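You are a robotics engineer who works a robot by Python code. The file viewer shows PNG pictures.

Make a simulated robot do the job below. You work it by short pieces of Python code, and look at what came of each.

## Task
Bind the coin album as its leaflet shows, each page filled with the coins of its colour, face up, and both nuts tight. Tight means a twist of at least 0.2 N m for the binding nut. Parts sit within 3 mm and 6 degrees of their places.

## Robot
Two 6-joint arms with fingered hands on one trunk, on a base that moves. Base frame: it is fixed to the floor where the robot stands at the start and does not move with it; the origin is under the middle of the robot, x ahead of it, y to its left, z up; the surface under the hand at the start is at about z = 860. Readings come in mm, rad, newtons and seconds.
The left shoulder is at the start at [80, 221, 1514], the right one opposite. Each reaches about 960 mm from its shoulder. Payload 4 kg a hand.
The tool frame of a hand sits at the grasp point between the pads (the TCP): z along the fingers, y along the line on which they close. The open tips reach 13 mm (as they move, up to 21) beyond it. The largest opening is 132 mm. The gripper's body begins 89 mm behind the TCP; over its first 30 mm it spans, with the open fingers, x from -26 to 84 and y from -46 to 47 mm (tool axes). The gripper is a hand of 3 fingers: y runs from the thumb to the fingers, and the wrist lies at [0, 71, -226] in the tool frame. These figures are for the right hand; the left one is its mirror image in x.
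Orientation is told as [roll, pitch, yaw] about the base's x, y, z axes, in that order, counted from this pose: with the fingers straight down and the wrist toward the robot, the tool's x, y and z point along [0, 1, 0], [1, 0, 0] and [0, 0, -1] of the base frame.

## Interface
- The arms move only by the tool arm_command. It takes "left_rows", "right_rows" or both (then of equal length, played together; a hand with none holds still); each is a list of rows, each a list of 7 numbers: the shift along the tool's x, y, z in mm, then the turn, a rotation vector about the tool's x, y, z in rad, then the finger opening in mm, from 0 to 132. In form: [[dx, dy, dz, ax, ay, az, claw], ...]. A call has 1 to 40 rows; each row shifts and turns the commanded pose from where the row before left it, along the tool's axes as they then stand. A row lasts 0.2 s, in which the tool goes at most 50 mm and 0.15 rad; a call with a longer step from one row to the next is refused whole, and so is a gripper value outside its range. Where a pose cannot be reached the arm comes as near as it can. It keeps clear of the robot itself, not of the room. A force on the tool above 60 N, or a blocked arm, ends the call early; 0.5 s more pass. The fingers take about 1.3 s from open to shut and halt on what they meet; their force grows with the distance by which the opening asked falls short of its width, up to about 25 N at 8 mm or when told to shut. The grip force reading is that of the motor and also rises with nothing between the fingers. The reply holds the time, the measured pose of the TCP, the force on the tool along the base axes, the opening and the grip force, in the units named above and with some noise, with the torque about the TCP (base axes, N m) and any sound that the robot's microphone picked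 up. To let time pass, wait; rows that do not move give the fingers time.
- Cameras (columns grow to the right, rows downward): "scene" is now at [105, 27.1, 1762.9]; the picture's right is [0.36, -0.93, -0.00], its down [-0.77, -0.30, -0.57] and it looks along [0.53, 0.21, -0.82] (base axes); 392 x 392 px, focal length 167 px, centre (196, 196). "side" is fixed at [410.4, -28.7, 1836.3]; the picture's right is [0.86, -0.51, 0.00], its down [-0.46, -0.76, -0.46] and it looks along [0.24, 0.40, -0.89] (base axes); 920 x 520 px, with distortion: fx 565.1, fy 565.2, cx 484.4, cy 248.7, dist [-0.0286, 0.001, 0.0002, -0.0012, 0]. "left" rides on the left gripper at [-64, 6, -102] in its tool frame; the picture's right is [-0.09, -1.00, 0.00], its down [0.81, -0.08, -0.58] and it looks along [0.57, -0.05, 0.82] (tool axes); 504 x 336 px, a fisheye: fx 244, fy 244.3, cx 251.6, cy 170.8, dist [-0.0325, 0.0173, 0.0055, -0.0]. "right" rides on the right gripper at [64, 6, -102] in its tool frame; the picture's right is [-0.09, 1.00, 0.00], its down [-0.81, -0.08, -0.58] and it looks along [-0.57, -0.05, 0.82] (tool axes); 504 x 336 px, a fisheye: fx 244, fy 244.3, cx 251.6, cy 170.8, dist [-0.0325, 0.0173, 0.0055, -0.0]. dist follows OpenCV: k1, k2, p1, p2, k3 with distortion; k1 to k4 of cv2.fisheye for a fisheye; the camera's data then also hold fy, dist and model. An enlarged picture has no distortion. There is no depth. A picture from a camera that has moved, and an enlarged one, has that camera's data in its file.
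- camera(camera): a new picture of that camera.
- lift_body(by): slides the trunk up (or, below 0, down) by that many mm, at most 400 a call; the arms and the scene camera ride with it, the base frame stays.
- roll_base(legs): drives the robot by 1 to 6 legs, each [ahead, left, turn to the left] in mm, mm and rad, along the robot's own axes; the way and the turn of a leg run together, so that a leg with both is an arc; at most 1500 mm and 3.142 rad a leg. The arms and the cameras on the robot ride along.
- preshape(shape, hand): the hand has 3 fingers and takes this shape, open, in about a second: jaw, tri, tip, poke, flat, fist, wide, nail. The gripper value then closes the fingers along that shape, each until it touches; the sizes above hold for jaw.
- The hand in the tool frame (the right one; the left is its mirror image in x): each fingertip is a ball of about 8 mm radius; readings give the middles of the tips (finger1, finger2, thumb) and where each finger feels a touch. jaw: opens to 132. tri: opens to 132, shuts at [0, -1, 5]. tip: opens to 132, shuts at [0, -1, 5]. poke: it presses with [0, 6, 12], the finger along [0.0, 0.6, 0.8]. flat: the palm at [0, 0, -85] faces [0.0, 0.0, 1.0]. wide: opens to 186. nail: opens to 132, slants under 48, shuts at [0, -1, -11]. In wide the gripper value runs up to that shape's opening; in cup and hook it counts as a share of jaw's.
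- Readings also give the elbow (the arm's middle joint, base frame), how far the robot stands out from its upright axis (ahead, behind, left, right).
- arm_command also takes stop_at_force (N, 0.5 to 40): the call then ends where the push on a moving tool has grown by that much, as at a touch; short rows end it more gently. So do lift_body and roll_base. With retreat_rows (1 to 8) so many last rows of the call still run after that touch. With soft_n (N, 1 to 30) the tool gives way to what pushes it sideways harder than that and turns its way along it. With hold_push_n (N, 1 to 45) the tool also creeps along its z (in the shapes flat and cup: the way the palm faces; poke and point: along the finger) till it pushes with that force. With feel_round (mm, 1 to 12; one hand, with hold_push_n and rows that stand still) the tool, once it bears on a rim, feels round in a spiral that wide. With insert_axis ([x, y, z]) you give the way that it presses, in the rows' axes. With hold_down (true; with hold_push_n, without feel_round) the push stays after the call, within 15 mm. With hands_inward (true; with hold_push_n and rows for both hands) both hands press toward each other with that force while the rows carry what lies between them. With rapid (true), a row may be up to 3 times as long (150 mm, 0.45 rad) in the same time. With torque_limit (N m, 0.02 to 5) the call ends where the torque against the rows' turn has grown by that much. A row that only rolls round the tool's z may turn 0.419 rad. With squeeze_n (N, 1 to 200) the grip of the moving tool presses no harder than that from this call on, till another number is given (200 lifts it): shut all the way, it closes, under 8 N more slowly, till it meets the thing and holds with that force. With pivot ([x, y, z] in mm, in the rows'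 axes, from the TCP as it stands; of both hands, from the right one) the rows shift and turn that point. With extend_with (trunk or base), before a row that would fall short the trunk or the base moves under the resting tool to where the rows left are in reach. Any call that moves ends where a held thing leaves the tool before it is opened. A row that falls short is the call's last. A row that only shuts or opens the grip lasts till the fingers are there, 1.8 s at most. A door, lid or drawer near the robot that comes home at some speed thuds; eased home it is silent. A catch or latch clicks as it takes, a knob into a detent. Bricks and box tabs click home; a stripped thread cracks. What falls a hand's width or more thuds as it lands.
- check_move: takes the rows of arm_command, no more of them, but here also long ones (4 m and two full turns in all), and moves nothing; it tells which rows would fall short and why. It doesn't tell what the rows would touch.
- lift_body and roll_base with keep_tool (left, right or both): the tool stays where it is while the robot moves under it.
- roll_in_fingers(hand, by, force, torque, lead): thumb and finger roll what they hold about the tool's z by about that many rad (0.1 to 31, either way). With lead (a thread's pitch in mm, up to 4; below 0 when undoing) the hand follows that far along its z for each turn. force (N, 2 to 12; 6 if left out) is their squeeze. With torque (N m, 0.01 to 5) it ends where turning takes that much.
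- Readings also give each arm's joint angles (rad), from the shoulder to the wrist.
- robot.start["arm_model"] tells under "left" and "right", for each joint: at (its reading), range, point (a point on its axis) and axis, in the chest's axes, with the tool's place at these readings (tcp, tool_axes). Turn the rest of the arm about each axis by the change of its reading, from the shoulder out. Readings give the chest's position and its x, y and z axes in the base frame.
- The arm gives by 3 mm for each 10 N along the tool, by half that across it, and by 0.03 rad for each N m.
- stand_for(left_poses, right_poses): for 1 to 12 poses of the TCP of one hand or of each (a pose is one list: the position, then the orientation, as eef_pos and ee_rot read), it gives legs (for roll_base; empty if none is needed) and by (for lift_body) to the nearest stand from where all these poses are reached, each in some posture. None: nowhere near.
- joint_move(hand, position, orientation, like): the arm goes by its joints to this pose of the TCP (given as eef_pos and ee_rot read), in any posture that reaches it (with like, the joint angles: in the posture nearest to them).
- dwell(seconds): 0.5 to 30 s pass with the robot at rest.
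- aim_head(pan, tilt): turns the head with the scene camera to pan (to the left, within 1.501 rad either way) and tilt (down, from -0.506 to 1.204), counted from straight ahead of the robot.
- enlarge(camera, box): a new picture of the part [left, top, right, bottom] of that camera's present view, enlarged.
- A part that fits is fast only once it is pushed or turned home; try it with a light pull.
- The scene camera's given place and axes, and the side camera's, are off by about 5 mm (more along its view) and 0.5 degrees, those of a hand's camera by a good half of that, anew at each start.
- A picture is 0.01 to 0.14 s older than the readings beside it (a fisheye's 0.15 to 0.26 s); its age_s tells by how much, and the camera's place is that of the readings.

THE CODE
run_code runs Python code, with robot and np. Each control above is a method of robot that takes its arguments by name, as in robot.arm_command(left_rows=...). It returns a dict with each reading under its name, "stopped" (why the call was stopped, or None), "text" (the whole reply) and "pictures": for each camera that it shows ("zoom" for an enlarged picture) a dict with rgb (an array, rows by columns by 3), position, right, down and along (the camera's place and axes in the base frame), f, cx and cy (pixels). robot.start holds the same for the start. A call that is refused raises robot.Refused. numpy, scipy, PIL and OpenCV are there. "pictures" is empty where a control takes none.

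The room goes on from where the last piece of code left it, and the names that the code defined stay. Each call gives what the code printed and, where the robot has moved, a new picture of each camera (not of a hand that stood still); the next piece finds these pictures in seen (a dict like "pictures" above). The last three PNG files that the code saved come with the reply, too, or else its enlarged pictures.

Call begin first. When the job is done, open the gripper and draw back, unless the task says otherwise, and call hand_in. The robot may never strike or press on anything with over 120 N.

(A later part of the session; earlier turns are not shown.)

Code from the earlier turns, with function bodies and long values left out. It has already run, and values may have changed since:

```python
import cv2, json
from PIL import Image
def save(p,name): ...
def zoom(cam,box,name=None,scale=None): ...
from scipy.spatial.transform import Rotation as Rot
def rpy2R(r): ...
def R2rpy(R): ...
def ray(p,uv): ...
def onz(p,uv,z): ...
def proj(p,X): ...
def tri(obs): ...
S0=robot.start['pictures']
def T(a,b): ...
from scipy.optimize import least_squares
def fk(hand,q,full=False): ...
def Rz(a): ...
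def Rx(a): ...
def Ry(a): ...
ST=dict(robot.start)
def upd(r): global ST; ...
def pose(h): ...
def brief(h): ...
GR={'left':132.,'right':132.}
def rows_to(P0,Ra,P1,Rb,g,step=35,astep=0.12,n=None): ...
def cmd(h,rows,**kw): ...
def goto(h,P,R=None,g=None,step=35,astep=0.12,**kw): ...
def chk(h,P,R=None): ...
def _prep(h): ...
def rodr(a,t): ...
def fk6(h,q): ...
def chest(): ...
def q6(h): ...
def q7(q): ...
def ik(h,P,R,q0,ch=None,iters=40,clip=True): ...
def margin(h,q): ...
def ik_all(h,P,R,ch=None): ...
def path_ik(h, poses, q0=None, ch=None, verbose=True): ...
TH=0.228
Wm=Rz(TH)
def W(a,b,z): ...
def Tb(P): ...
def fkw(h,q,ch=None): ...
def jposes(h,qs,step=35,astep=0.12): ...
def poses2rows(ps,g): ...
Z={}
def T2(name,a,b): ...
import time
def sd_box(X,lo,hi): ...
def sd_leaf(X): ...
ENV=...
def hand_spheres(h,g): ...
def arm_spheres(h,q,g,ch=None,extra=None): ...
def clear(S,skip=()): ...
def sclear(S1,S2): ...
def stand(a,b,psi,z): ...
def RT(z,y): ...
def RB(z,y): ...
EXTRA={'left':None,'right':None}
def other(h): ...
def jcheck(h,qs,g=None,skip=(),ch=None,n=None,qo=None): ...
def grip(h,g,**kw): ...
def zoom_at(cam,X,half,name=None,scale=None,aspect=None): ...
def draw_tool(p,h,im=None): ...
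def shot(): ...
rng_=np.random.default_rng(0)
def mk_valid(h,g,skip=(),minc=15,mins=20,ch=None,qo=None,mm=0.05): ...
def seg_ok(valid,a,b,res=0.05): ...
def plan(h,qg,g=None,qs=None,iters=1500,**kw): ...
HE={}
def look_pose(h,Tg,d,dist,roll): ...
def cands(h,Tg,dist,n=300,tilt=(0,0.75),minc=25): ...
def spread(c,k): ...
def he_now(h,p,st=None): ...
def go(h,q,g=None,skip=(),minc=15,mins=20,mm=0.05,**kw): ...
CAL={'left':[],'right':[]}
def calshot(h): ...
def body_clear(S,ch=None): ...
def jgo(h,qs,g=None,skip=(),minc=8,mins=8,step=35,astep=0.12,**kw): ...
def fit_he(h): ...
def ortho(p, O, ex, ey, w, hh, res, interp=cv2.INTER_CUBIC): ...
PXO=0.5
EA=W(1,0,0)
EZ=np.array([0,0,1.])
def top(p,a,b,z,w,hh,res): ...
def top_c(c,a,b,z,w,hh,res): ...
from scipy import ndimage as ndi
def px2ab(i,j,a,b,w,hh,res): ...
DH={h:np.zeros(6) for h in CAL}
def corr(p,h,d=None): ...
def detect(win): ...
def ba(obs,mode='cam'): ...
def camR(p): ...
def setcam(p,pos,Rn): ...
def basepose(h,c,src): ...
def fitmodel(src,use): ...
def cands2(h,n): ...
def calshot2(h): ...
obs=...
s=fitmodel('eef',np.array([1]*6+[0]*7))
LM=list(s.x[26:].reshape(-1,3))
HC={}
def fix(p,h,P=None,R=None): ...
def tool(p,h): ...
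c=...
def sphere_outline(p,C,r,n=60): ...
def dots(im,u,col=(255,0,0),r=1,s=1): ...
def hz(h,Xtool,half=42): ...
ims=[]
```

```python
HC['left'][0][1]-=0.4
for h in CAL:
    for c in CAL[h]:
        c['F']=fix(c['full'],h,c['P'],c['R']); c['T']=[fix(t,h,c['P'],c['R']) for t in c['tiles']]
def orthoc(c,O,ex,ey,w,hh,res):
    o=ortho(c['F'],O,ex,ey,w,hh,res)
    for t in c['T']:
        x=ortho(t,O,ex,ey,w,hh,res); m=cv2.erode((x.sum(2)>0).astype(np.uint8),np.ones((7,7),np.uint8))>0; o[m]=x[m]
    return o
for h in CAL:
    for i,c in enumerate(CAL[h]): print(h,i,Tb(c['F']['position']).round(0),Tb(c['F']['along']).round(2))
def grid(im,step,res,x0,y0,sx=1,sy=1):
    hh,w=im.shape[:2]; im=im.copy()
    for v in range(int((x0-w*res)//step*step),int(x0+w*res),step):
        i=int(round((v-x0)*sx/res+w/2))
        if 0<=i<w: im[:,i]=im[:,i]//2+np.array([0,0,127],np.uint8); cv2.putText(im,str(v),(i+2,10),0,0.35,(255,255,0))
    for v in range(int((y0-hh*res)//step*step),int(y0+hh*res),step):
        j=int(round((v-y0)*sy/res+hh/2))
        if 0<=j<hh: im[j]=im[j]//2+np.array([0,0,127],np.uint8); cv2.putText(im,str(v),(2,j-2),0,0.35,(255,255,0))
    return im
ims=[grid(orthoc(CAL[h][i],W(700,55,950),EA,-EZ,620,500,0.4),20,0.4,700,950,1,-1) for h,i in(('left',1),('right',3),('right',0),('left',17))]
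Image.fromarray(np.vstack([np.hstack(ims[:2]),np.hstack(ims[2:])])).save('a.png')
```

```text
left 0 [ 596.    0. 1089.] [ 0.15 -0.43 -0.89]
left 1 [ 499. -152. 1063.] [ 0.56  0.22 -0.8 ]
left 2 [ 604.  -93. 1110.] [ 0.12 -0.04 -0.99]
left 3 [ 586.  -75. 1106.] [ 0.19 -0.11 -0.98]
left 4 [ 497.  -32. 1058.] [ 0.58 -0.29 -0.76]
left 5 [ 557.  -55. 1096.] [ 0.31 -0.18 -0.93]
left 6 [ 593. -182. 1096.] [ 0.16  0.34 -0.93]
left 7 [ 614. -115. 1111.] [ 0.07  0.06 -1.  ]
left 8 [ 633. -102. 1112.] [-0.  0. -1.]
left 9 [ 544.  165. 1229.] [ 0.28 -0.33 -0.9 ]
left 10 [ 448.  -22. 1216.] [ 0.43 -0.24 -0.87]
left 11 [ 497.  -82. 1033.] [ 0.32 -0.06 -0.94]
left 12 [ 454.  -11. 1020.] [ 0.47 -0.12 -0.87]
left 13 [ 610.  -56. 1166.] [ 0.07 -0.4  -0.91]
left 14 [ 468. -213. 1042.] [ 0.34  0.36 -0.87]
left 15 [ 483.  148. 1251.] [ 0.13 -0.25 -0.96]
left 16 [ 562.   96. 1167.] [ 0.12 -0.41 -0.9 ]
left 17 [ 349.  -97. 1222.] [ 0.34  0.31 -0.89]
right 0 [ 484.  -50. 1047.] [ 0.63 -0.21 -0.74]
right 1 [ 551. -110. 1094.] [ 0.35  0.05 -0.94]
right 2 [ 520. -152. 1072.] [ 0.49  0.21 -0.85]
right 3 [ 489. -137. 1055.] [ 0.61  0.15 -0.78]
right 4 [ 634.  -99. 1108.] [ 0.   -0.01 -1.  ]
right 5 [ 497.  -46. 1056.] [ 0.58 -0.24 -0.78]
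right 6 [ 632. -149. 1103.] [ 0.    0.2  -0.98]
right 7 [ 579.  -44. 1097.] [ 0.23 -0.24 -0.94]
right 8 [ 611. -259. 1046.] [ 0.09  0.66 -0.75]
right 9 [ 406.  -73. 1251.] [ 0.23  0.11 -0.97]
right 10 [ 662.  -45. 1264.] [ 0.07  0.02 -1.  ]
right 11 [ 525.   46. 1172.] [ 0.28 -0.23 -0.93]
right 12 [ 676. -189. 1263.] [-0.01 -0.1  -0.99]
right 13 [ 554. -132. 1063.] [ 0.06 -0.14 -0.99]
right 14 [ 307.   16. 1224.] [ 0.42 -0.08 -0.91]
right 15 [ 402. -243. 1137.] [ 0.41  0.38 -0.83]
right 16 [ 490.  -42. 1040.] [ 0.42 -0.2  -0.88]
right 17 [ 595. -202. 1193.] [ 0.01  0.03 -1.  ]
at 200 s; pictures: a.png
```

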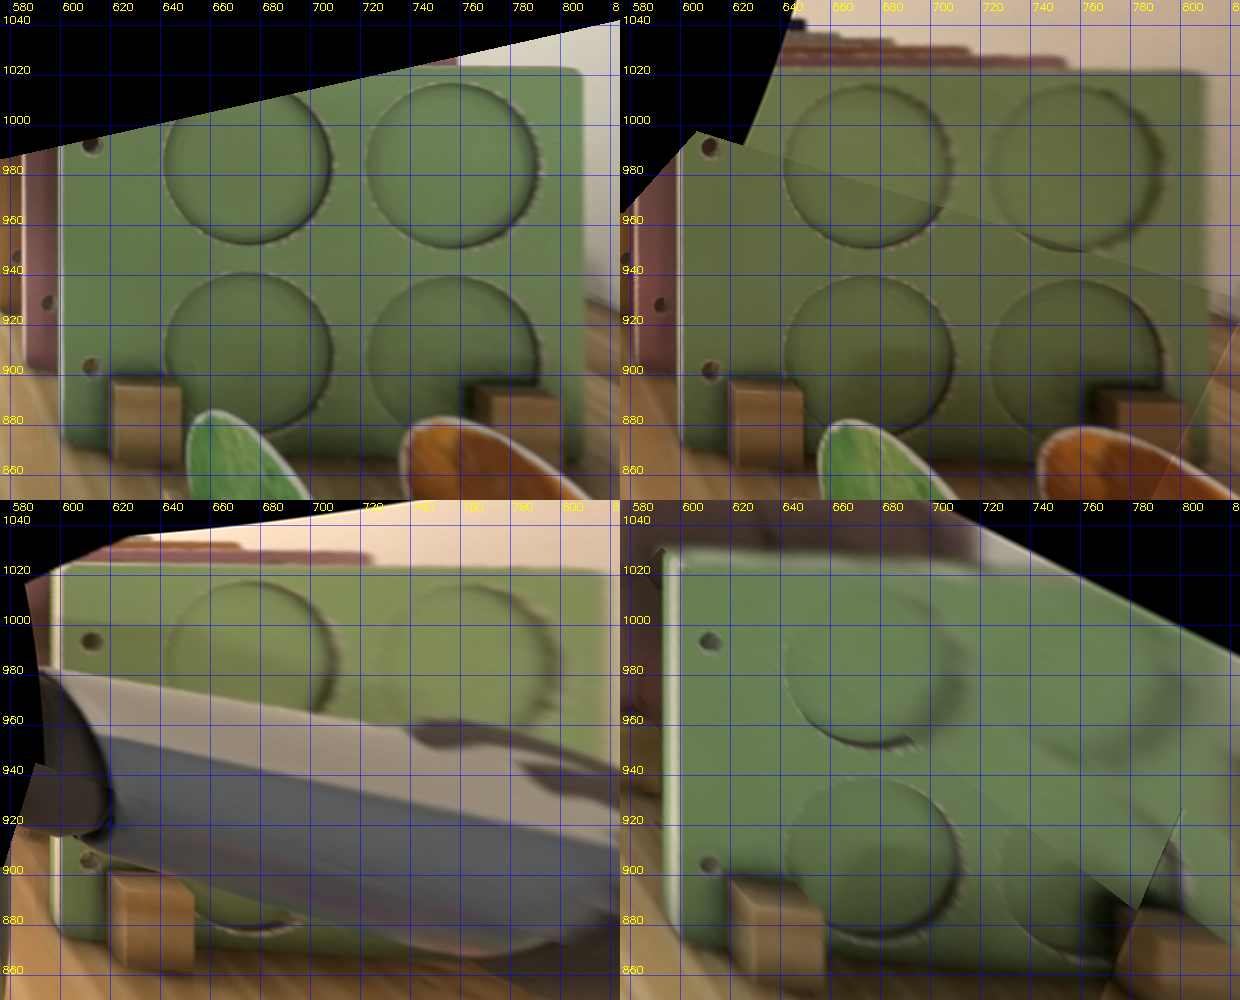

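```python
YB=-0.036; BA_=Rz(YB)
def samp(p,X,im=None):
    u=proj(p,X.reshape(-1,3)).astype(np.float32)-PXO; im=p['rgb'] if im is None else im
    o=cv2.remap(im.astype(np.float32),u[:,0].reshape(X.shape[:2]),u[:,1].reshape(X.shape[:2]),cv2.INTER_LINEAR,borderValue=(np.nan,)*3); return o
def basis(n):
    n=np.array(n,float)/np.linalg.norm(n); e2=EZ-n*(EZ@n)
    if np.linalg.norm(e2)<0.3: e2=EA-n*(EA@n)
    e2/=np.linalg.norm(e2); return np.cross(e2,n),e2,n
def circle(C,n,r,t=None):
    e1,e2,n=basis(n); t=np.linspace(0,2*np.pi,72,endpoint=False) if t is None else t
    return C+r*(np.cos(t)[:,None]*e1+np.sin(t)[:,None]*e2)
ims=[]
for h,i in(('left',4),('right',0),('right',5),('right',2),('right',16),('left',12)):
    ims.append(grid(orthoc(CAL[h][i],W(624,-90,910),-Wm@BA_@[0,1,0],-EZ,620,220,0.4),20,0.4,-90,910,-1,-1))
Image.fromarray(np.vstack([np.hstack(ims[i:i+2]) for i in(0,2,4)])).save('a.png')
ims=[grid(top_c({'full':CAL[h][i]['F'],'tiles':CAL[h][i]['T']},730,-90,930,560,620,0.5),20,0.5,-90,730,-1,-1) for h,i in(('right',10),('right',12))]
Image.fromarray(np.hstack(ims)).save('b.png')
```

```text
at 200 s; pictures: a.png, b.png
```

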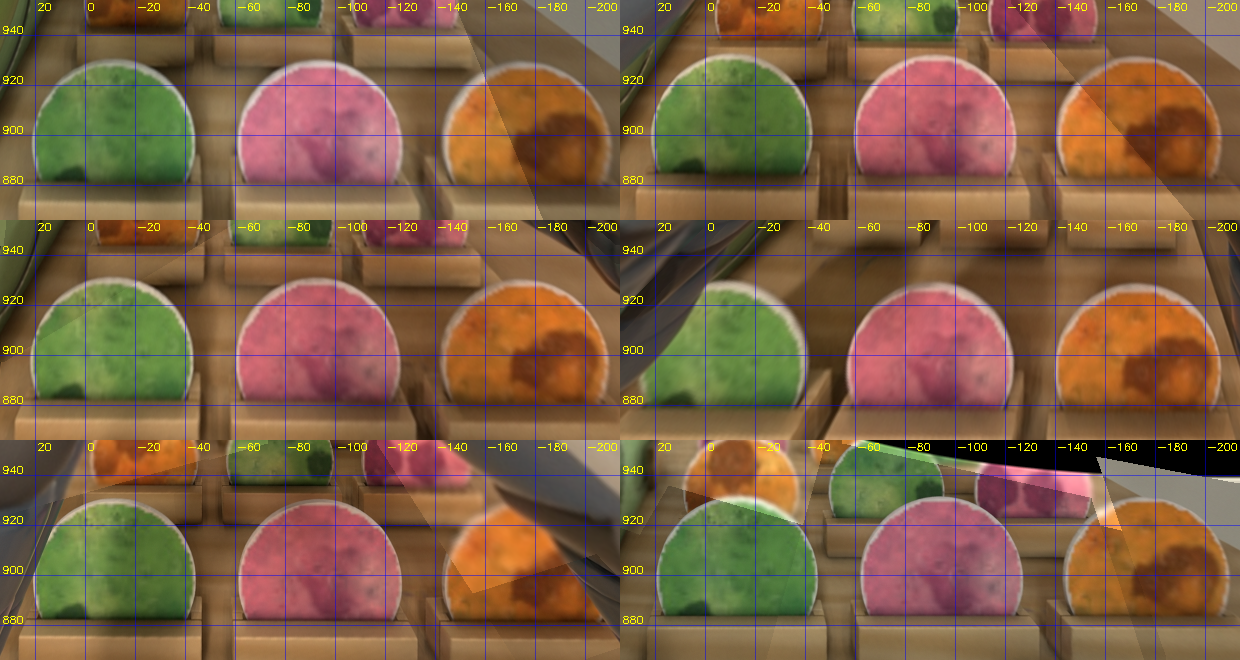

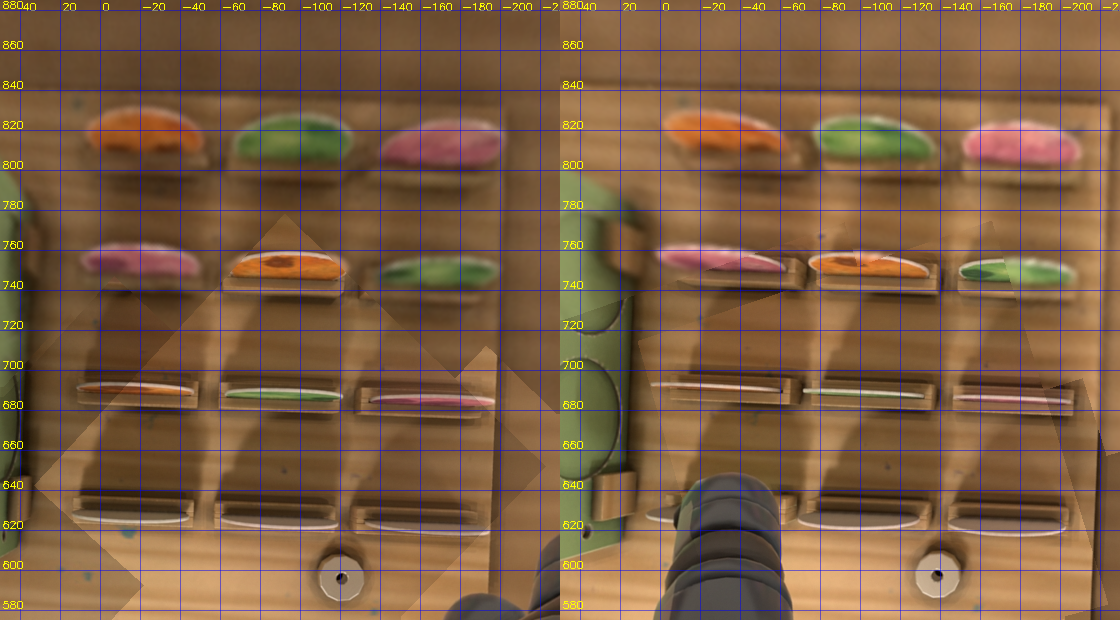

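```python
def edge_pts(p,C,n,r,t,w,fun,sign=1,res=0.15,thr=0):
    e1,e2,n=basis(n); rr=np.arange(r-w,r+w,res); D=np.cos(t)[:,None]*e1+np.sin(t)[:,None]*e2
    X=C+rr[None,:,None]*D[:,None,:]; v=fun(samp(p,X)); ok=~np.isnan(v).any(1); v=np.nan_to_num(v)
    g=sign*ndi.gaussian_filter1d(v,2,axis=1,order=1,mode='nearest'); k=g.argmax(1); st=g.max(1)
    ok&=(k>1)&(k<len(rr)-2)&(st>thr)
    return (C+rr[k][:,None]*D)[ok],st[ok]
def hit(p,X,C,n):
    d=X-p['position']; return p['position']+d*(((C-p['position'])@n)/(d@n))[:,None]
white=lambda v:v.min(2)/(v.max(2)+10)
views=[t for h in CAL for c in CAL[h] for t in c['T']]
NB=-Wm@BA_@[1,0,0]
COIN={}
cols=[['green','pink','orange'],['orange','green','pink'],['pink','orange','green'],['orange','green','pink']]
for i in range(4):
    for j in range(3):
        C=W(*(np.array([625,-10.5,900])+BA_@[68*i,-80*j,0])); r=30.
        for w in (4,2,1.5):
            E=[]
            for p in views:
                d=C-p['position'];L=np.linalg.norm(d)
                if -d@NB/L<0.42 or L/p['f']>0.85: continue
                X,st=edge_pts(p,C,NB,r,np.radians(np.arange(0,181,6)),w,white,thr=0.006)
                if len(X)>15: E.append((p,X))
            def res(x): return np.concatenate([(np.linalg.norm(hit(p,X,x[:3],NB)-x[:3],axis=1)-x[3])*(-(x[:3]-p['position'])@NB/np.linalg.norm(x[:3]-p['position'])) for p,X in E]+[[(x[3]-30.2)*3]])
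            s=least_squares(res,np.r_[C,r],loss='soft_l1',f_scale=0.5); C=s.x[:3]; r=s.x[3]
        COIN[i,j]=C; print(i,j,cols[i][j],Tb(C).round(1),round(r,2),len(E),np.median(np.abs(s.fun)).round(2))
```

```text
0 0 green [623.7 -12.1 900.7] 30.31 26 0.27
0 1 pink [620.5 -92.1 900.9] 30.37 35 0.25
0 2 orange [ 617.3 -172.1  900.7] 30.61 23 0.23
1 0 orange [691.7 -14.9 900.9] 30.31 29 0.33
1 1 green [688.2 -94.7 901. ] 30.21 28 0.33
1 2 pink [ 686.1 -175.   900.6] 30.34 18 0.31
2 0 pink [760.8 -17.4 899.9] 30.32 12 0.28
2 1 orange [757.3 -97.4 900.4] 30.39 25 0.35
2 2 green [ 754.5 -178.1  899.9] 30.22 15 0.26
3 0 orange [830.8 -19.4 898.3] 30.38 2 0.1
3 1 green [ 825.7 -100.8  899.5] 30.29 6 0.34
3 2 pink [ 820.9 -180.   901.5] 30.2 1 0.17
at 200 s; pictures: none, as the robot has not moved
```

```python
ENV['table']=([396,-310,0],[990,880,860]); ENV['board']=([528,-220,850],[885,290,869]); ENV['album']=([730,318,850],[897,530,868])
ENV['rack']=([596,45,860],[812,258,1036])
def best_sol(h,P,R,ch,seeds):
    out=[]
    for s in seeds:
        q,e=ik(h,P,R,s,ch,iters=30)
        if e<2e-3: out.append(q)
    return max(out,key=lambda q:margin(h,q)) if out else None
RPL=RT([0,0,-1],[-1,0,0]); resu=[]
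for b in (170,200,230,260,290,320):
  for psi,a in ((0,130),(0.15,112),(0.3,98),(0.45,88)):
    for z in (1300,1340,1380,1420):
        ch=stand(a,b,psi,z); sc_=[]
        for P in (W(812,397,868),W(812,380,920)):
            q=best_sol('right',P,RPL,ch,[(-.5,.9,.8,-.4,-1.2,-2.4)])
            if q is None or q[2]<0.45: sc_=None;break
            sc_.append(clear(arm_spheres('right',q,160,ch),('table','album')))
        if sc_: resu.append((min(sc_),b,psi,z,sc_,q.round(2)))
for r_ in sorted(resu,key=lambda x:-x[0][0])[:14]: print(r_)
```

```text
((24.1, 'rack'), 170, 0.45, 1380, [(24.1, 'rack'), (27.0, 'leaflet')], array([-0.21,  0.7 ,  1.06, -0.43, -1.21, -2.45]))
((23.4, 'leaflet'), 200, 0.15, 1340, [(23.4, 'leaflet'), (25.7, 'leaflet')], array([-0.49,  0.83,  0.93, -0.42, -1.2 , -2.46]))
((22.7, 'rack'), 200, 0, 1300, [(22.7, 'rack'), (26.4, 'leaflet')], array([-0.65,  0.93,  0.85, -0.42, -1.23, -2.47]))
((21.9, 'leaflet'), 200, 0.3, 1380, [(21.9, 'leaflet'), (24.7, 'leaflet')], array([-0.33,  0.73,  1.  , -0.42, -1.17, -2.46]))
((21.8, 'leaflet'), 170, 0.3, 1380, [(21.8, 'leaflet'), (27.9, 'leaflet')], array([-0.37,  0.8 ,  0.87, -0.46, -1.14, -2.39]))
((20.8, 'leaflet'), 230, 0.3, 1380, [(20.8, 'leaflet'), (21.6, 'leaflet')], array([-0.29,  0.67,  1.11, -0.39, -1.2 , -2.52]))
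((20.5, 'leaflet'), 170, 0.45, 1420, [(20.5, 'leaflet'), (26.7, 'leaflet')], array([-0.21,  0.69,  0.95, -0.45, -1.11, -2.39]))
((20.4, 'leaflet'), 230, 0, 1340, [(20.4, 'leaflet'), (22.9, 'leaflet')], array([-0.61,  0.84,  0.91, -0.41, -1.18, -2.49]))
((19.9, 'leaflet'), 260, 0, 1340, [(19.9, 'leaflet'), (20.1, 'leaflet')], array([-0.57,  0.78,  1.03, -0.38, -1.22, -2.55]))
((19.7, 'rack'), 170, 0.3, 1340, [(19.7, 'rack'), (26.4, 'rack')], array([-0.37,  0.81,  0.97, -0.44, -1.23, -2.44]))
((19.7, 'leaflet'), 200, 0.45, 1420, [(19.7, 'leaflet'), (23.2, 'leaflet')], array([-0.17,  0.63,  1.07, -0.42, -1.13, -2.46]))
((18.9, 'rack'), 170, 0.15, 1300, [(18.9, 'rack'), (23.3, 'rack')], array([-0.53,  0.93,  0.87, -0.44, -1.25, -2.44]))
((18.7, 'leaflet'), 230, 0.15, 1380, [(18.7, 'leaflet'), (22.1, 'leaflet')], array([-0.45,  0.75,  0.96, -0.41, -1.14, -2.48]))
((18.6, 'leaflet'), 260, 0.3, 1380, [(19.1, 'leaflet'), (18.6, 'leaflet')], array([-0.25,  0.62,  1.2 , -0.36, -1.22, -2.57]))
at 200 s; pictures: none, as the robot has not moved
```

```python
_hs={}
def hand_spheres(h,g):
    key=(h,round(g))
    if key in _hs: return _hs[key]
    s=1 if h=='right' else -1; G=[4.7,61,155,185]; I=lambda v:np.interp(g,G,v)
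    F=np.array([[25,-91],[I([34.6,47,68,74]),I([-39,-44,-58,-66])],[I([20.4,44,80,90]),I([-8,-12,-25,-36])],[I([10.5,38.5,85,101]),I([5,5,-1,-12])]])
    Th=np.array([[-31,-87],[-I([44,56,72,78]),I([-42,-47,-60,-66])],[-I([11.2,39.4,86,103]),I([4,4,-2,-13.5])]])
    S=[]
    for x,pl,r in((12,F,8.6),(-12,F,8.6),(0,Th,9.6)):
        for a,b in zip(pl[:-1],pl[1:]):
            n=int(np.linalg.norm(b-a)/12)+1
            for t in np.arange(n)/n: S.append([x,*(a+(b-a)*t),r+(1.5 if t==0 else 0.5)])
        S.append([x,*pl[-1],r-0.5])
    S+=[[0,16,-114,33],[0,-16,-114,33],[0,4,-145,36],[0,25,-173,42],[0,48,-200,42],[s*70,6,-108,20],[s*45,6,-122,14],[-s*32,0,-112,14]]
    _hs[key]=np.array(S,float); return _hs[key]
PL,PH=198.,155.
def page_spheres(T,L=PL,H=PH,r=5):
    # T=(origin,R[u v n]) of the page in the tool frame
    U,V=np.meshgrid(np.linspace(2,L-2,10),np.linspace(-H/2+2,H/2-2,8)); X=np.c_[U.ravel(),V.ravel(),0*U.ravel()]
    return np.c_[T[0]+X@T[1].T,np.full(len(X),r)]
def inv(T): return (-T[1].T@T[0],T[1].T)
def mul(A,B): return (A[0]+A[1]@B[0],A[1]@B[1])
def pinch_in_page(al,u,v,sy=-1):
    z=np.array([np.sin(al),-np.cos(al),0]); y=np.array([0,0,sy*1.]); R=np.stack([np.cross(y,z),y,z],1); return (np.array([u,v,0])-z*4.5,R)
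def wide_in_page(ug,zc=-2.5): 
    R=np.stack([[1,0,0],[0,-1,0],[0,0,-1.]],1); return (np.array([ug,0,zc]),R)
YB=-0.040; BA_=Rz(YB); RACKR=Wm@BA_@np.stack([[1,0,0],[0,0,1],[0,-1,0]],1)
def rack_page(b): return (W(600+(b-58)*0.04,b,947.5),RACKR)
chA=stand(130,210,0,1320)
SEED=[(j1,.3,1.8,r,-1.2,t) for j1 in(-.5,) for r in(-1.2,0,1.2) for t in(-2,0,2)]
for al,u,v in((0,28,65),(0.25,28,64),(1.25,14,15),(1.57,13,15)):
  for sy in(-1,1):
    o=[]
    for b in(58,250):
      for dz in(0,50):
        T=mul(rack_page(b),pinch_in_page(al,u,v,sy)); q=best_sol('left',T[0]+[0,0,dz],T[1],chA,SEED)
        o.append(None if q is None else (round(margin('left',q),2),clear(arm_spheres('left',q,14,chA),('rack',))[0],round(body_clear(arm_spheres('left',q,14,chA),chA)),q.round(1).tolist() if dz==0 else ''))
    print(al,sy,o)
```

```text
0 -1 [(0.16, 72.1, 174, [-0.6, 0.6, 1.7, 0.6, -1.8, 2.5]), (0.07, 70.6, 187, ''), None, None]
0 1 [None, None, None, None]
0.25 -1 [(0.26, 71.1, 142, [-0.7, 0.5, 1.9, 0.4, -1.7, 2.3]), (0.15, 112.4, 152, ''), (0.02, 58.1, 148, [-0.3, 0.3, 2.2, 0.7, -2.0, 2.2]), None]
0.25 1 [None, None, None, None]
1.25 -1 [(0.56, 22.3, 27, [-1.0, -0.1, 2.0, -0.4, -0.7, 2.1]), (0.46, 70.5, 32, ''), (0.26, 73.9, 69, [-0.5, -0.4, 2.3, 0.5, -0.6, 1.3]), (0.14, 95.4, 50, '')]
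1.25 1 [(0.1, 12.3, 51, [-1.2, 0.3, 1.6, 1.7, 1.9, 2.7]), (0.08, 61.3, 57, ''), (0.33, 51.5, 35, [-0.9, -0.2, 2.1, 1.8, 1.7, 2.6]), (0.3, 84.8, 33, '')]
1.57 -1 [(0.72, 21.4, 24, [-1.0, -0.1, 1.8, 2.1, 0.3, -0.5]), (0.6, 70.0, 23, ''), (0.44, 36.1, 70, [-0.5, -0.5, 2.1, 1.2, -0.3, 0.4]), (0.3, 89.2, 71, '')]
1.57 1 [(0.15, 10.1, 41, [-1.2, 0.2, 1.4, -1.6, -1.9, -0.1]), (0.16, 58.6, 43, ''), (0.41, 11.0, 37, [-0.9, -0.2, 1.9, -1.6, -1.6, -0.2]), (0.41, 56.3, 37, '')]
at 200 s; pictures: none, as the robot has not moved
```

```python
TPL=pinch_in_page(1.25,11.5,15); TPR=wide_in_page(125)
def back(T,d): return (T[0]-T[1][:,2]*d,T[1])
def ho_eval(x,ch,ql0,qr0):
    Rp=Wm@Rz(x[3])@Rx(x[4])@Ry(x[5])@np.stack([[1,0,0],[0,0,1],[0,-1,0]],1); Tp=(W(*x[:3])-Rp@[99,0,0],Rp)
    ql,e1=ik('left',*mul(Tp,TPL),ql0,ch,iters=20); 
    if e1>2e-3: return None
    qr,e2=ik('right',*mul(Tp,TPR),qr0,ch,iters=20)
    if e2>2e-3: return None
    ql2,e1=ik('left',*back(mul(Tp,TPL),50),ql,ch,iters=10); qr2,e2=ik('right',*back(mul(Tp,TPR),70),qr,ch,iters=10)
    if max(e1,e2)>2e-3: return None
    m=min(margin('left',ql),margin('left',ql2),margin('right',qr),margin('right',qr2),-ql[4]-0.2,-ql2[4]-0.2,-qr[4]-0.2,-qr2[4]-0.2)
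    Sl=arm_spheres('left',ql,4,ch,page_spheres(inv(TPL))); Sl2=arm_spheres('left',ql2,14,ch); Sr=arm_spheres('right',qr,186,ch); Sr2=arm_spheres('right',qr2,186,ch)
    c=min(clear(S)[0] for S in(Sl,Sl2,Sr,Sr2)); bc=min(body_clear(S,ch) for S in(Sl,Sl2,Sr,Sr2))
    return min(m,c/100,bc/60),m,c,bc,ql,qr,Tp
t0=time.time(); found=[]
while time.time()-t0<50:
    x=rng_.uniform([430,100,1080,-1.6,-0.8,-0.8],[680,350,1350,0.3,0.1,1.2])
    r=ho_eval(x,chA,(-.5,0,2,0,-1,rng_.choice([0,2])),(-.2,0,2,0,-1.2,rng_.choice([-2,0])))
    if r and r[0]>0.05: found.append((r,x))
found.sort(key=lambda f:-f[0][0]); print(len(found))
for r,x in found[:15]: print(np.round(r[:4],2),r[4].round(1),r[5].round(1),x.round(2),'n',Tb(r[6][1][:,2]).round(2))
```

```text
16
[ 0.2   0.2  38.1  46.54] [-0.7 -0.3  2.3  2.3 -0.4 -0.1] [ 0.2  0.6  2.2  1.5 -1.7  2.3] [ 653.86  119.68 1215.63   -0.69   -0.71   -0.73] n [-0.48 -0.59  0.65]
[  0.19   0.19  22.8  159.22] [ 0.3  0.7  2.1  1.8 -1.8  2.7] [-0.3  0.4  2.3  0.5 -1.5 -2.6] [ 640.6   270.16 1184.88   -0.17   -0.75    1.09] n [-0.13 -0.72  0.68]
[  0.16   0.16  17.9  172.5 ] [-0.1  0.8  2.3  1.4 -1.8  2.7] [ 0.1  0.4  2.4  0.9 -1.3 -2.8] [ 646.38  162.09 1237.39   -0.34   -0.52    0.72] n [-0.29 -0.82  0.5 ]
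[  0.11   0.11  21.1  140.25] [ 0.1  0.8  2.2  1.7 -1.9  2.7] [-0.2  0.3  2.4  0.7 -1.2 -2.7] [ 643.63  251.23 1204.26   -0.28   -0.51    0.87] n [-0.24 -0.84  0.49]
[  0.08   0.08  14.2  120.64] [ 0.   0.1  2.3  1.8 -1.4  0.5] [ 0.1  0.3  2.3  1.6 -0.9  1.7] [ 673.41  161.94 1291.97   -0.86    0.04   -0.67] n [-0.75 -0.66 -0.04]
[  0.08   0.08  17.3  159.86] [ 0.   0.6  2.1  1.7 -1.7  2.3] [ 0.   0.3  2.4  0.7 -1.4 -2.9] [ 677.4   142.21 1183.95   -0.58   -0.72    0.64] n [-0.41 -0.63  0.66]
[  0.08   0.08  39.6  145.12] [ 0.6  1.   2.1  2.2 -1.6  2.6] [-0.6  0.8  2.3  0.1 -1.7 -2.7] [ 608.45  348.79 1342.64   -0.51   -0.73    0.61] n [-0.37 -0.65  0.67]
[ 0.07  0.07 52.1  33.6 ] [ 0.4 -0.4  2.4  2.1 -1.4  0.5] [-0.3  0.3  2.3  1.1 -1.2  2.1] [ 634.25  309.04 1204.69   -0.7    -0.41   -0.67] n [-0.59 -0.7   0.4 ]
[  0.07   0.07  18.7  191.09] [-0.2  1.   1.9  1.4 -1.9  2.7] [ 0.2  0.4  2.3  0.9 -1.4 -2.6] [ 666.45  124.91 1231.83   -0.24   -0.48    1.09] n [-0.21 -0.86  0.46]
[  0.06   0.06  15.4  158.74] [ 0.2  1.2  1.8  2.  -1.9  2.7] [-0.4  0.7  2.4  0.1 -1.7 -2.4] [ 644.86  269.29 1329.87   -0.52   -0.63    0.95] n [-0.4  -0.7   0.59]
[  0.06   0.06  49.9  152.8 ] [ 0.5  0.9  2.3  2.  -1.7  2.9] [-0.5  0.6  2.4  0.3 -1.6 -2.6] [ 575.23  345.39 1270.34   -0.24   -0.67    0.83] n [-0.19 -0.76  0.62]
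[  0.05   0.05   6.9  171.84] [ 0.4  0.3  2.4  2.  -1.5  1.3] [-0.3  0.5  2.3  0.8 -1.1  2.6] [ 679.37  285.33 1312.35   -0.83   -0.34   -0.39] n [-0.69 -0.64  0.33]
[ 0.05  0.05 40.5  47.05] [-0.1 -0.6  2.5  1.8 -1.1  0.2] [ 0.   0.   2.4  1.7 -1.2  1.7] [ 591.6   206.53 1172.24   -0.58   -0.18   -0.6 ] n [-0.54 -0.82  0.18]
[ 0.05  0.05 42.3  89.19] [ 0.5  0.1  2.2  2.4 -1.5  1.3] [-0.7  0.7  2.4  0.1 -1.6  2.7] [ 629.18  314.09 1304.9    -1.24   -0.65   -0.63] n [-0.75 -0.26  0.6 ]
[  0.05   0.05  51.1  136.1 ] [ 0.7 -0.1  2.4  2.2 -1.5  1.5] [-0.6  0.5  2.4  0.4 -1.4  2.8] [ 612.65  341.68 1221.12   -0.81   -0.75   -0.3 ] n [-0.53 -0.5   0.68]
at 200 s; pictures: none, as the robot has not moved
```

```python
def ho_opt(x,ql,qr,lo,hi,iters=120,a=130):
    f=lambda x,ql,qr:ho_eval(x[:6],stand(a,210,0,x[6]),ql,qr)
    r=f(x,ql,qr)
    if r is None: return None
    sg=np.array([25,25,25,.12,.12,.12,25])
    for i in range(iters):
        y=np.clip(x+rng_.normal(size=7)*sg*(1-i/iters*0.8),lo,hi); r2=f(y,r[4],r[5])
        if r2 and r2[0]>r[0]: x,r=y,r2
    return r,x
t0=time.time(); found=[]
while time.time()-t0<55:
    nzmax=rng_.choice([-0.3,-0.7,-1.6])
    lo=np.array([400,50,1000,-2,nzmax,-1.2,1320]);hi=np.array([700,380,1400,0.4,0.1,1.4,1580])
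    x=rng_.uniform(lo,hi)
    o=ho_opt(x,(-.5,0,2,rng_.choice([0,1.5]),-1,rng_.choice([0,2])),(-.2,0,2,rng_.choice([0,1.2]),-1.2,rng_.choice([-2,0,2])),lo,hi)
    if o: found.append(o)
found.sort(key=lambda f:-f[0][0]); print(len(found))
for r,x in found[:25]: print(np.round(r[:4],2),r[4].round(1),r[5].round(1),x.round(2),'n',Tb(r[6][1][:,2]).round(2))
```

```text
19
[ 0.56  0.56 56.1  64.76] [-0.3 -0.2  1.9  1.6 -1.3  0.6] [ 0.4 -0.1  1.8  1.9 -1.2  1.5] [ 668.9    52.   1178.85   -0.83   -0.36   -0.1  1567.35] n [-0.69 -0.63  0.35]
[ 0.55  0.55 56.   63.39] [-0.1 -0.4  1.8  2.  -1.3 -0.2] [ 0.1 -0.1  1.9  1.9 -1.3  1.1] [ 642.1   167.62 1217.47   -0.68   -0.25   -0.52 1580.  ] n [-0.61 -0.75  0.25]
[ 0.54  0.54 65.9  62.84] [-0.3 -0.3  1.9  1.7 -1.3  0.2] [ 0.4 -0.2  1.9  2.  -1.3  1.2] [ 632.36   67.41 1205.68   -0.86   -0.21   -0.34 1561.39] n [-0.74 -0.64  0.21]
[ 0.49  0.49 53.3  53.8 ] [-0.1 -0.5  2.   1.8 -1.3 -0.1] [ 0.1 -0.3  1.9  2.  -1.3  1. ] [ 589.4   157.39 1180.18   -0.71   -0.16   -0.44 1540.7 ] n [-0.64 -0.75  0.16]
[ 0.49  0.49 49.7  65.  ] [-0.4 -0.5  2.   2.2 -0.8 -0.1] [ 0.1  0.   1.9  1.6 -1.4  1.6] [ 648.65  163.66 1175.32   -0.51   -0.54   -0.39 1515.76] n [-0.42 -0.75  0.51]
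[ 0.46  0.46 47.9  40.62] [ 0.3 -0.4  2.1  2.2 -1.4 -0.6] [-0.3  0.4  2.   1.8 -1.4  1.1] [ 603.22  368.15 1355.6    -0.23    0.05   -1.2  1456.43] n [-0.23 -0.97 -0.05]
[ 0.41  0.41 40.7  55.22] [-0.5 -0.2  2.   2.  -0.7  0.3] [ 0.3  0.3  2.   1.5 -1.5  2. ] [ 697.33   53.6  1176.68   -0.7    -0.65   -0.45 1411.71] n [-0.51 -0.61  0.6 ]
[ 0.36  0.36 38.4  43.33] [ 0.6 -0.3  2.1  2.3 -1.5  1.1] [-0.6  0.5  2.   0.5 -1.5  2.5] [ 655.61  376.19 1197.11   -0.88   -1.08   -0.61 1427.54] n [-0.36 -0.3   0.88]
[ 0.34  0.34 40.4  57.82] [-0.2 -0.6  1.7  2.3 -1.4 -0.9] [-0.1 -0.3  2.1  1.8 -1.4  0.9] [ 524.3   239.26 1136.12   -0.53   -0.15   -0.87 1468.82] n [-0.5  -0.85  0.15]
[ 0.34  0.34 33.5  60.57] [-0.4 -0.3  1.8  2.5 -1.  -0.4] [ 0.1  0.2  2.1  1.4 -1.5  1.7] [ 694.76  148.96 1179.11   -0.74   -0.62   -0.79 1438.43] n [-0.55 -0.6   0.58]
[ 0.33  0.33 33.8  20.73] [ 0.5 -0.4  2.1  2.  -1.5  1.2] [-0.4  0.2  1.9  0.7 -1.3  2.6] [ 636.58  310.66 1213.6    -0.23   -1.15    0.21 1580.  ] n [-0.09 -0.4   0.91]
[ 0.26  0.27 26.   62.36] [-0.4 -0.3  2.2  1.8 -0.8  1.1] [ 0.3  0.2  2.2  1.1 -1.6  2.5] [ 636.66   56.86 1087.68   -0.51   -1.05    0.11 1387.81] n [-0.24 -0.43  0.87]
[ 0.22  0.22 36.8  16.25] [-0.3 -0.9  1.5  2.6 -1.2 -1.1] [-0.6 -0.2  1.4  2.1 -1.4  0.7] [ 413.88  368.47 1000.     -0.1    -0.24   -0.37 1531.11] n [-0.09 -0.97  0.24]
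[ 0.17  0.17 24.4  14.51] [-0.8 -0.4  2.4 -0.9 -0.4  2.4] [-0.1  0.5  1.3  2.2 -1.7  1.5] [ 680.2   254.04 1171.05    0.17   -0.12   -0.38 1392.86] n [ 0.17 -0.98  0.12]
[ 0.16  0.16 16.2  12.52] [-0.9 -0.2  2.3  0.1 -0.4  1.4] [ 0.3  0.3  1.8  2.3 -1.6  1.6] [ 662.1    80.89 1259.06   -0.24   -0.03   -0.48 1422.25] n [-0.24 -0.97  0.03]
[  0.1    0.1   24.8  131.31] [ 0.3  0.3  2.4  1.5 -1.9  1.9] [-0.2  0.1  2.   1.4 -0.6  2.5] [ 700.    292.41 1169.1    -0.44   -0.3     0.41 1381.88] n [-0.41 -0.86  0.3 ]
[ 0.09  0.1   8.6  28.92] [-0.4 -0.5  2.4  1.8 -0.4  0.3] [-0.1  0.4  1.8  1.7 -1.5  1.9] [ 682.73  241.97 1141.28   -0.21   -0.53   -0.38 1351.49] n [-0.18 -0.85  0.5 ]
[ -0.61  -0.61 -18.7   68.78] [ 0.3  0.2  2.1  1.8 -1.9  1.1] [-0.3 -0.1  2.1 -1.7  0.3 -1.3] [ 698.58  256.5  1119.45   -0.93   -0.27   -0.06 1351.7 ] n [-0.78 -0.57  0.26]
[ -0.75  -0.75 -73.7   73.22] [ 0.2  0.2  1.8  1.6 -1.9  1.4] [-0.2 -0.1  1.9 -2.1  0.4 -0.5] [ 694.12  222.33 1062.88   -0.68   -0.6     0.56 1462.43] n [-0.52 -0.64  0.56]
at 200 s; pictures: none, as the robot has not moved
```

```python
print('right corner floor',Tb(onz(Z['f0'],np.array([[915,545],[950,650]])/3,0)))
print('left wall floor',Tb(onz(S0['side'],[[200,245],[0,400],[100,322]],0)))
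ENV['wallR']=([-2000,-2000,0],[1200,-880,2500]); ENV['wallL']=([-2000,1120,0],[1200,2500,2500])
def park_score(h,q,chs):
    c=min(clear(arm_spheres(h,q,60,ch))[0] for ch in chs); S=arm_spheres(h,q,60,chs[0]); X=(S[:,:3]-chs[0][0])@chs[0][1]
    inward=(X[:,1]*(1 if h=='left' else -1)-S[:,3]).min()
    return min(c/150,margin(h,q)/0.3,body_clear(S,chs[0])/50,(-q[4]-0.2)/0.5,(inward-0)/110),c,inward
PARK={}
for h,chs in(('left',[stand(130,210,0,1320),stand(130,210,0,1560),stand(130,-110,0,1320)]),('right',[stand(130,210,0,1320),stand(130,210,0,1560),stand(130,-110,0,1320),stand(130,-110,0,1560)])):
    sg=1 if h=='left' else -1; best=None
    for k in range(3):
        q=np.array([0.6,0.1,2.2,sg*rng_.uniform(0,1.5),-1.3,sg*rng_.uniform(0,2)]); q[0]*=sg if False else 1; sc_=park_score(h,q,chs)
        for i in range(500):
            y=q+rng_.normal(size=6)*0.15; s2=park_score(h,y,chs)
            if s2[0]>sc_[0]: q,sc_=y,s2
            if sc_[0]>=1: break
        print(h,q.round(2),np.round(sc_,2),Tb(fkw(h,q,chs[0])[0]).round(0),Tb(fkw(h,q,chs[0])[1][:,2]).round(2))
```

```text
right corner floor [[  944.04  -1270.07      0.   ]
 [  528.972 -1296.779     0.   ]]
left wall floor [[ 316.92  1314.776    0.   ]
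 [-466.333 1272.081    0.   ]
 [ -96.217 1292.907    0.   ]]
left [ 1.32  0.75  2.22  1.3  -1.69  2.05] [  1.06 176.1  234.22] [ 508.  871. 1315.] [ 0.69  0.52 -0.5 ]
left [ 1.26  0.77  2.09  1.56 -1.18  1.66] [  1.14 170.8  233.8 ] [ 565.  871. 1442.] [0.9  0.43 0.05]
left [ 1.29  0.85  2.08  1.48 -1.41  0.95] [  1.2  179.8  238.83] [ 548.  878. 1492.] [0.81 0.46 0.36]
right [ 0.43 -0.23  2.32 -1.41 -0.86 -1.59] [  0.81 124.3  124.31] [ 554. -333. 1054.] [ 0.52 -0.76 -0.39]
right [ 0.47 -0.22  2.31 -1.67 -1.15 -1.  ] [  0.81 120.8  124.57] [ 496. -364. 1101.] [ 0.43 -0.9  -0.1 ]
right [ 0.73 -0.2   2.35 -0.37 -0.82 -0.73] [  0.71 105.8  123.81] [ 598. -335. 1106.] [ 0.91 -0.38  0.17]
at 200 s; pictures: none, as the robot has not moved
```

```python
ENV['wallR']=([-2000,-2000,0],[1200,-1240,2500]); ENV['wallL']=([-2000,1240,0],[1200,2500,2500])
PARK={'left':np.array([1.0,0.5,2.25,1.3,-1.4,1.3]),'right':np.array([0.9,0.3,2.3,-0.6,-1.3,-0.8])}
for h in PARK: print(h,[clear(arm_spheres(h,PARK[h],60,ch)) for ch in (chest(),stand(130,210,0,1320),stand(130,210,0,1560),stand(130,-110,0,1320))])
go('right',PARK['right']); go('left',PARK['left'])
def base_now():
    cp,cR=chest(); hd=np.arctan2(cR[1,0],cR[0,0]); return Tb(cp-cR@[3.5,0,0]),hd-TH
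def drive(a,b,psi=0,**kw):
    p,ps=base_now(); d=Rz(-ps)@(np.array([a,b,0])-p)
    r=upd(robot.roll_base(legs=[[float(d[0]),float(d[1]),float(psi-ps)]],**kw)); print('base',base_now(),ST['robot x, y, heading'],r['stopped'])
print(base_now())
upd(robot.roll_base(legs=[[0,0,0.228]])); print(base_now())
drive(90,210)
upd(robot.aim_head(pan=0.1,tilt=0.95))
```

```text
left [(109.7, 'shelf'), (84.9, 'shelf'), (84.9, 'shelf'), (84.9, 'shelf')]
right [(241.2, 'table2'), (80.2, 'table'), (248.8, 'shelf'), (31.6, 'table2')]
(array([  -1.139,   -0.044, 1513.606]), np.float64(-0.228))
(array([  -1.298,   -1.121, 1513.406]), np.float64(-0.0015759083369048243))
base (array([  89.472,  211.786, 1512.805]), np.float64(-0.005675814211768493)) [40.9, 231.5, 0.225] None
at 218 s; pictures: scene, right, left, side
```

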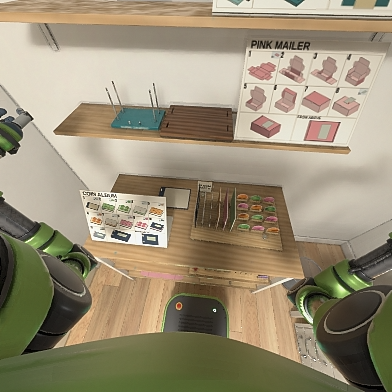

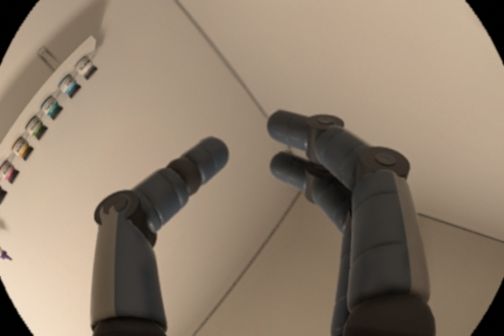

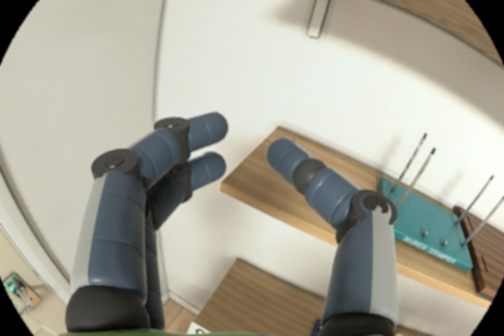

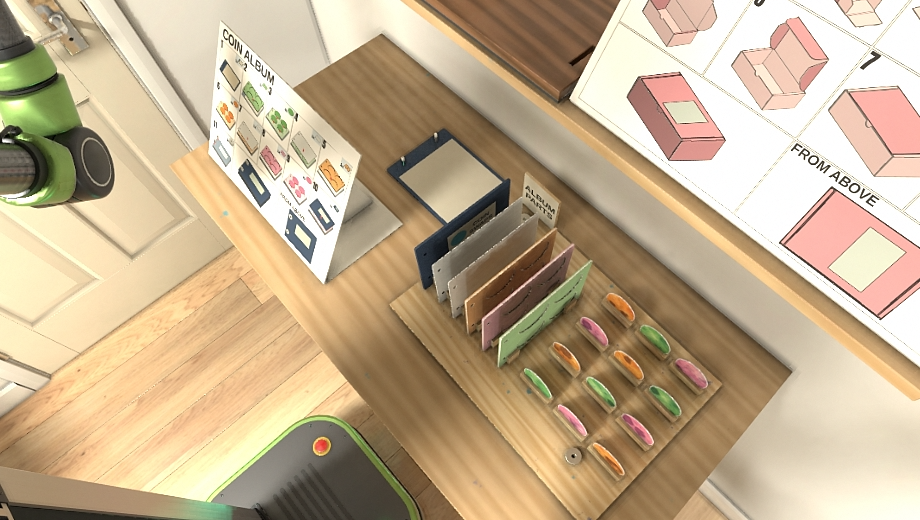

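```python
zs=zoom('scene',[140,250,250,340],'a.png',2.5); 
X,e=tri([(seen['side'],[321,445]),(seen['scene'],[179.5,306])]); print('estop',Tb(X),e)
for z in(150,200,250): print(z,Tb(onz(seen['side'],[[360,437],[390,475],[420,513]],z)).round(0),Tb(onz(seen['scene'],[[195,292.5]],z)).round(0))
```

```text
estop [242.105 348.495 267.614] [0.5310900509149571, 0.5310900509147952]
150 [[326. 324. 150.]
 [322. 185. 150.]
 [318.  53. 150.]] [[351. 243. 150.]]
200 [[328. 311. 200.]
 [324. 176. 200.]
 [321.  48. 200.]] [[346. 242. 200.]]
250 [[330. 298. 250.]
 [326. 167. 250.]
 [323.  43. 250.]] [[342. 242. 250.]]
at 218 s; pictures: a.png
```

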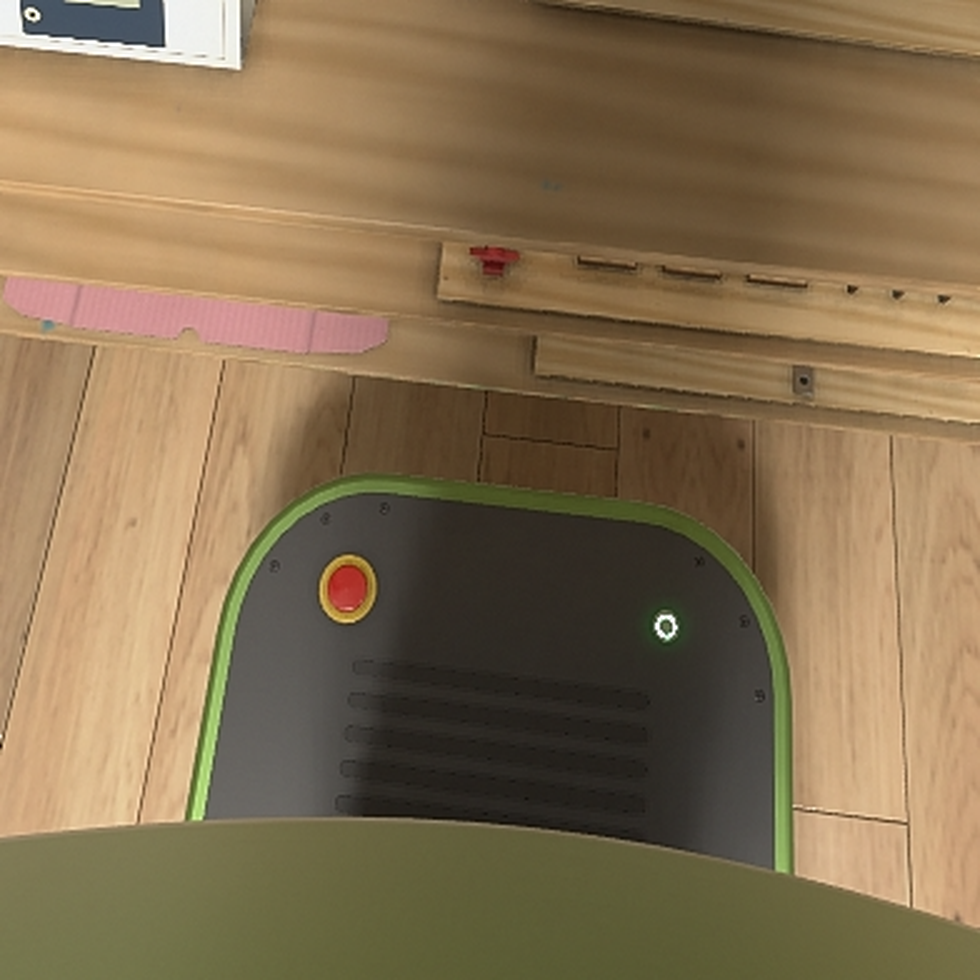

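```python
drive(130,210)
def trunk(z,**kw):
    cp,cR=chest(); d=z-cp[2]
    if abs(d)<3: return
    if 'keep_tool' not in kw:
        for h in('left','right'):
            c=min(clear(arm_spheres(h,q6(h),GR[h],(cp+[0,0,d*t],cR),EXTRA[h])) for t in np.linspace(0.1,1,10))
            if c[0]<12: raise Exception('trunk move too near %s %s'%(h,c))
    r=upd(robot.lift_body(by=float(d),**kw)); print('trunk',chest()[0],r['stopped'])
trunk(1325)
qs_=[]
for P in (W(800,370,1000),W(812,385,950),W(812,397,900)):
    q=best_sol('right',P,RPL,chest(),[(-.5,.9,.8,-.4,-1.2,-2.4)]); qs_.append(q); print(q.round(2),clear(arm_spheres('right',q,132),('table','album')))
path=plan('right',qs_[1],minc=18); print(np.array(path).round(2)); print(np.array([Tb(p[0]) for p in jposes('right',[q6('right')]+path,60,0.3)]).round(0))
```

```text
base (array([ 115.539,  210.857, 1513.806]), np.float64(-0.0017708072430031585)) [66.4, 233.7, 0.224] stopped in leg 1: the robot was blocked (the scanner: something stands in the base's way); the commanded pose is now the measured one
trunk [  68.2  233.5 1324.3] None
[-0.62  0.94  1.02 -0.39 -1.37 -2.56] (39.6, 'shelf')
[-0.63  0.97  0.79 -0.41 -1.2  -2.48] (22.2, 'leaflet')
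[-0.64  1.02  0.56 -0.46 -1.04 -2.38] (11.9, 'leaflet')
[[ 0.44  0.74  1.46 -0.64 -1.4  -1.38]
 [-0.34  0.84  1.21 -0.43 -1.31 -1.84]
 [-0.52  0.88  1.09 -0.46 -1.33 -2.04]
 [-0.63  0.97  0.79 -0.41 -1.2  -2.48]]
[[ 516. -501. 1259.]
 [ 561. -504. 1239.]
 [ 604. -503. 1219.]
 [ 647. -497. 1200.]
 [ 687. -487. 1181.]
 [ 726. -473. 1162.]
 [ 762. -455. 1144.]
 [ 796. -433. 1127.]
 [ 826. -408. 1111.]
 [ 853. -380. 1095.]
 [ 881. -329. 1089.]
 [ 905. -275. 1083.]
 [ 924. -221. 1077.]
 [ 939. -165. 1071.]
 [ 949. -108. 1065.]
 [ 955.  -50. 1060.]
 [ 956.    8. 1054.]
 [ 953.   65. 1049.]
 [ 945.  122. 1044.]
 [ 933.  178. 1039.]
 [ 917.  232. 1034.]
 [ 898.  269. 1023.]
 [ 878.  305. 1012.]
 [ 856.  338. 1003.]
 [ 841.  356.  983.]
 [ 827.  372.  966.]
 [ 812.  385.  950.]]
at 224 s; pictures: scene, right, left, side
```

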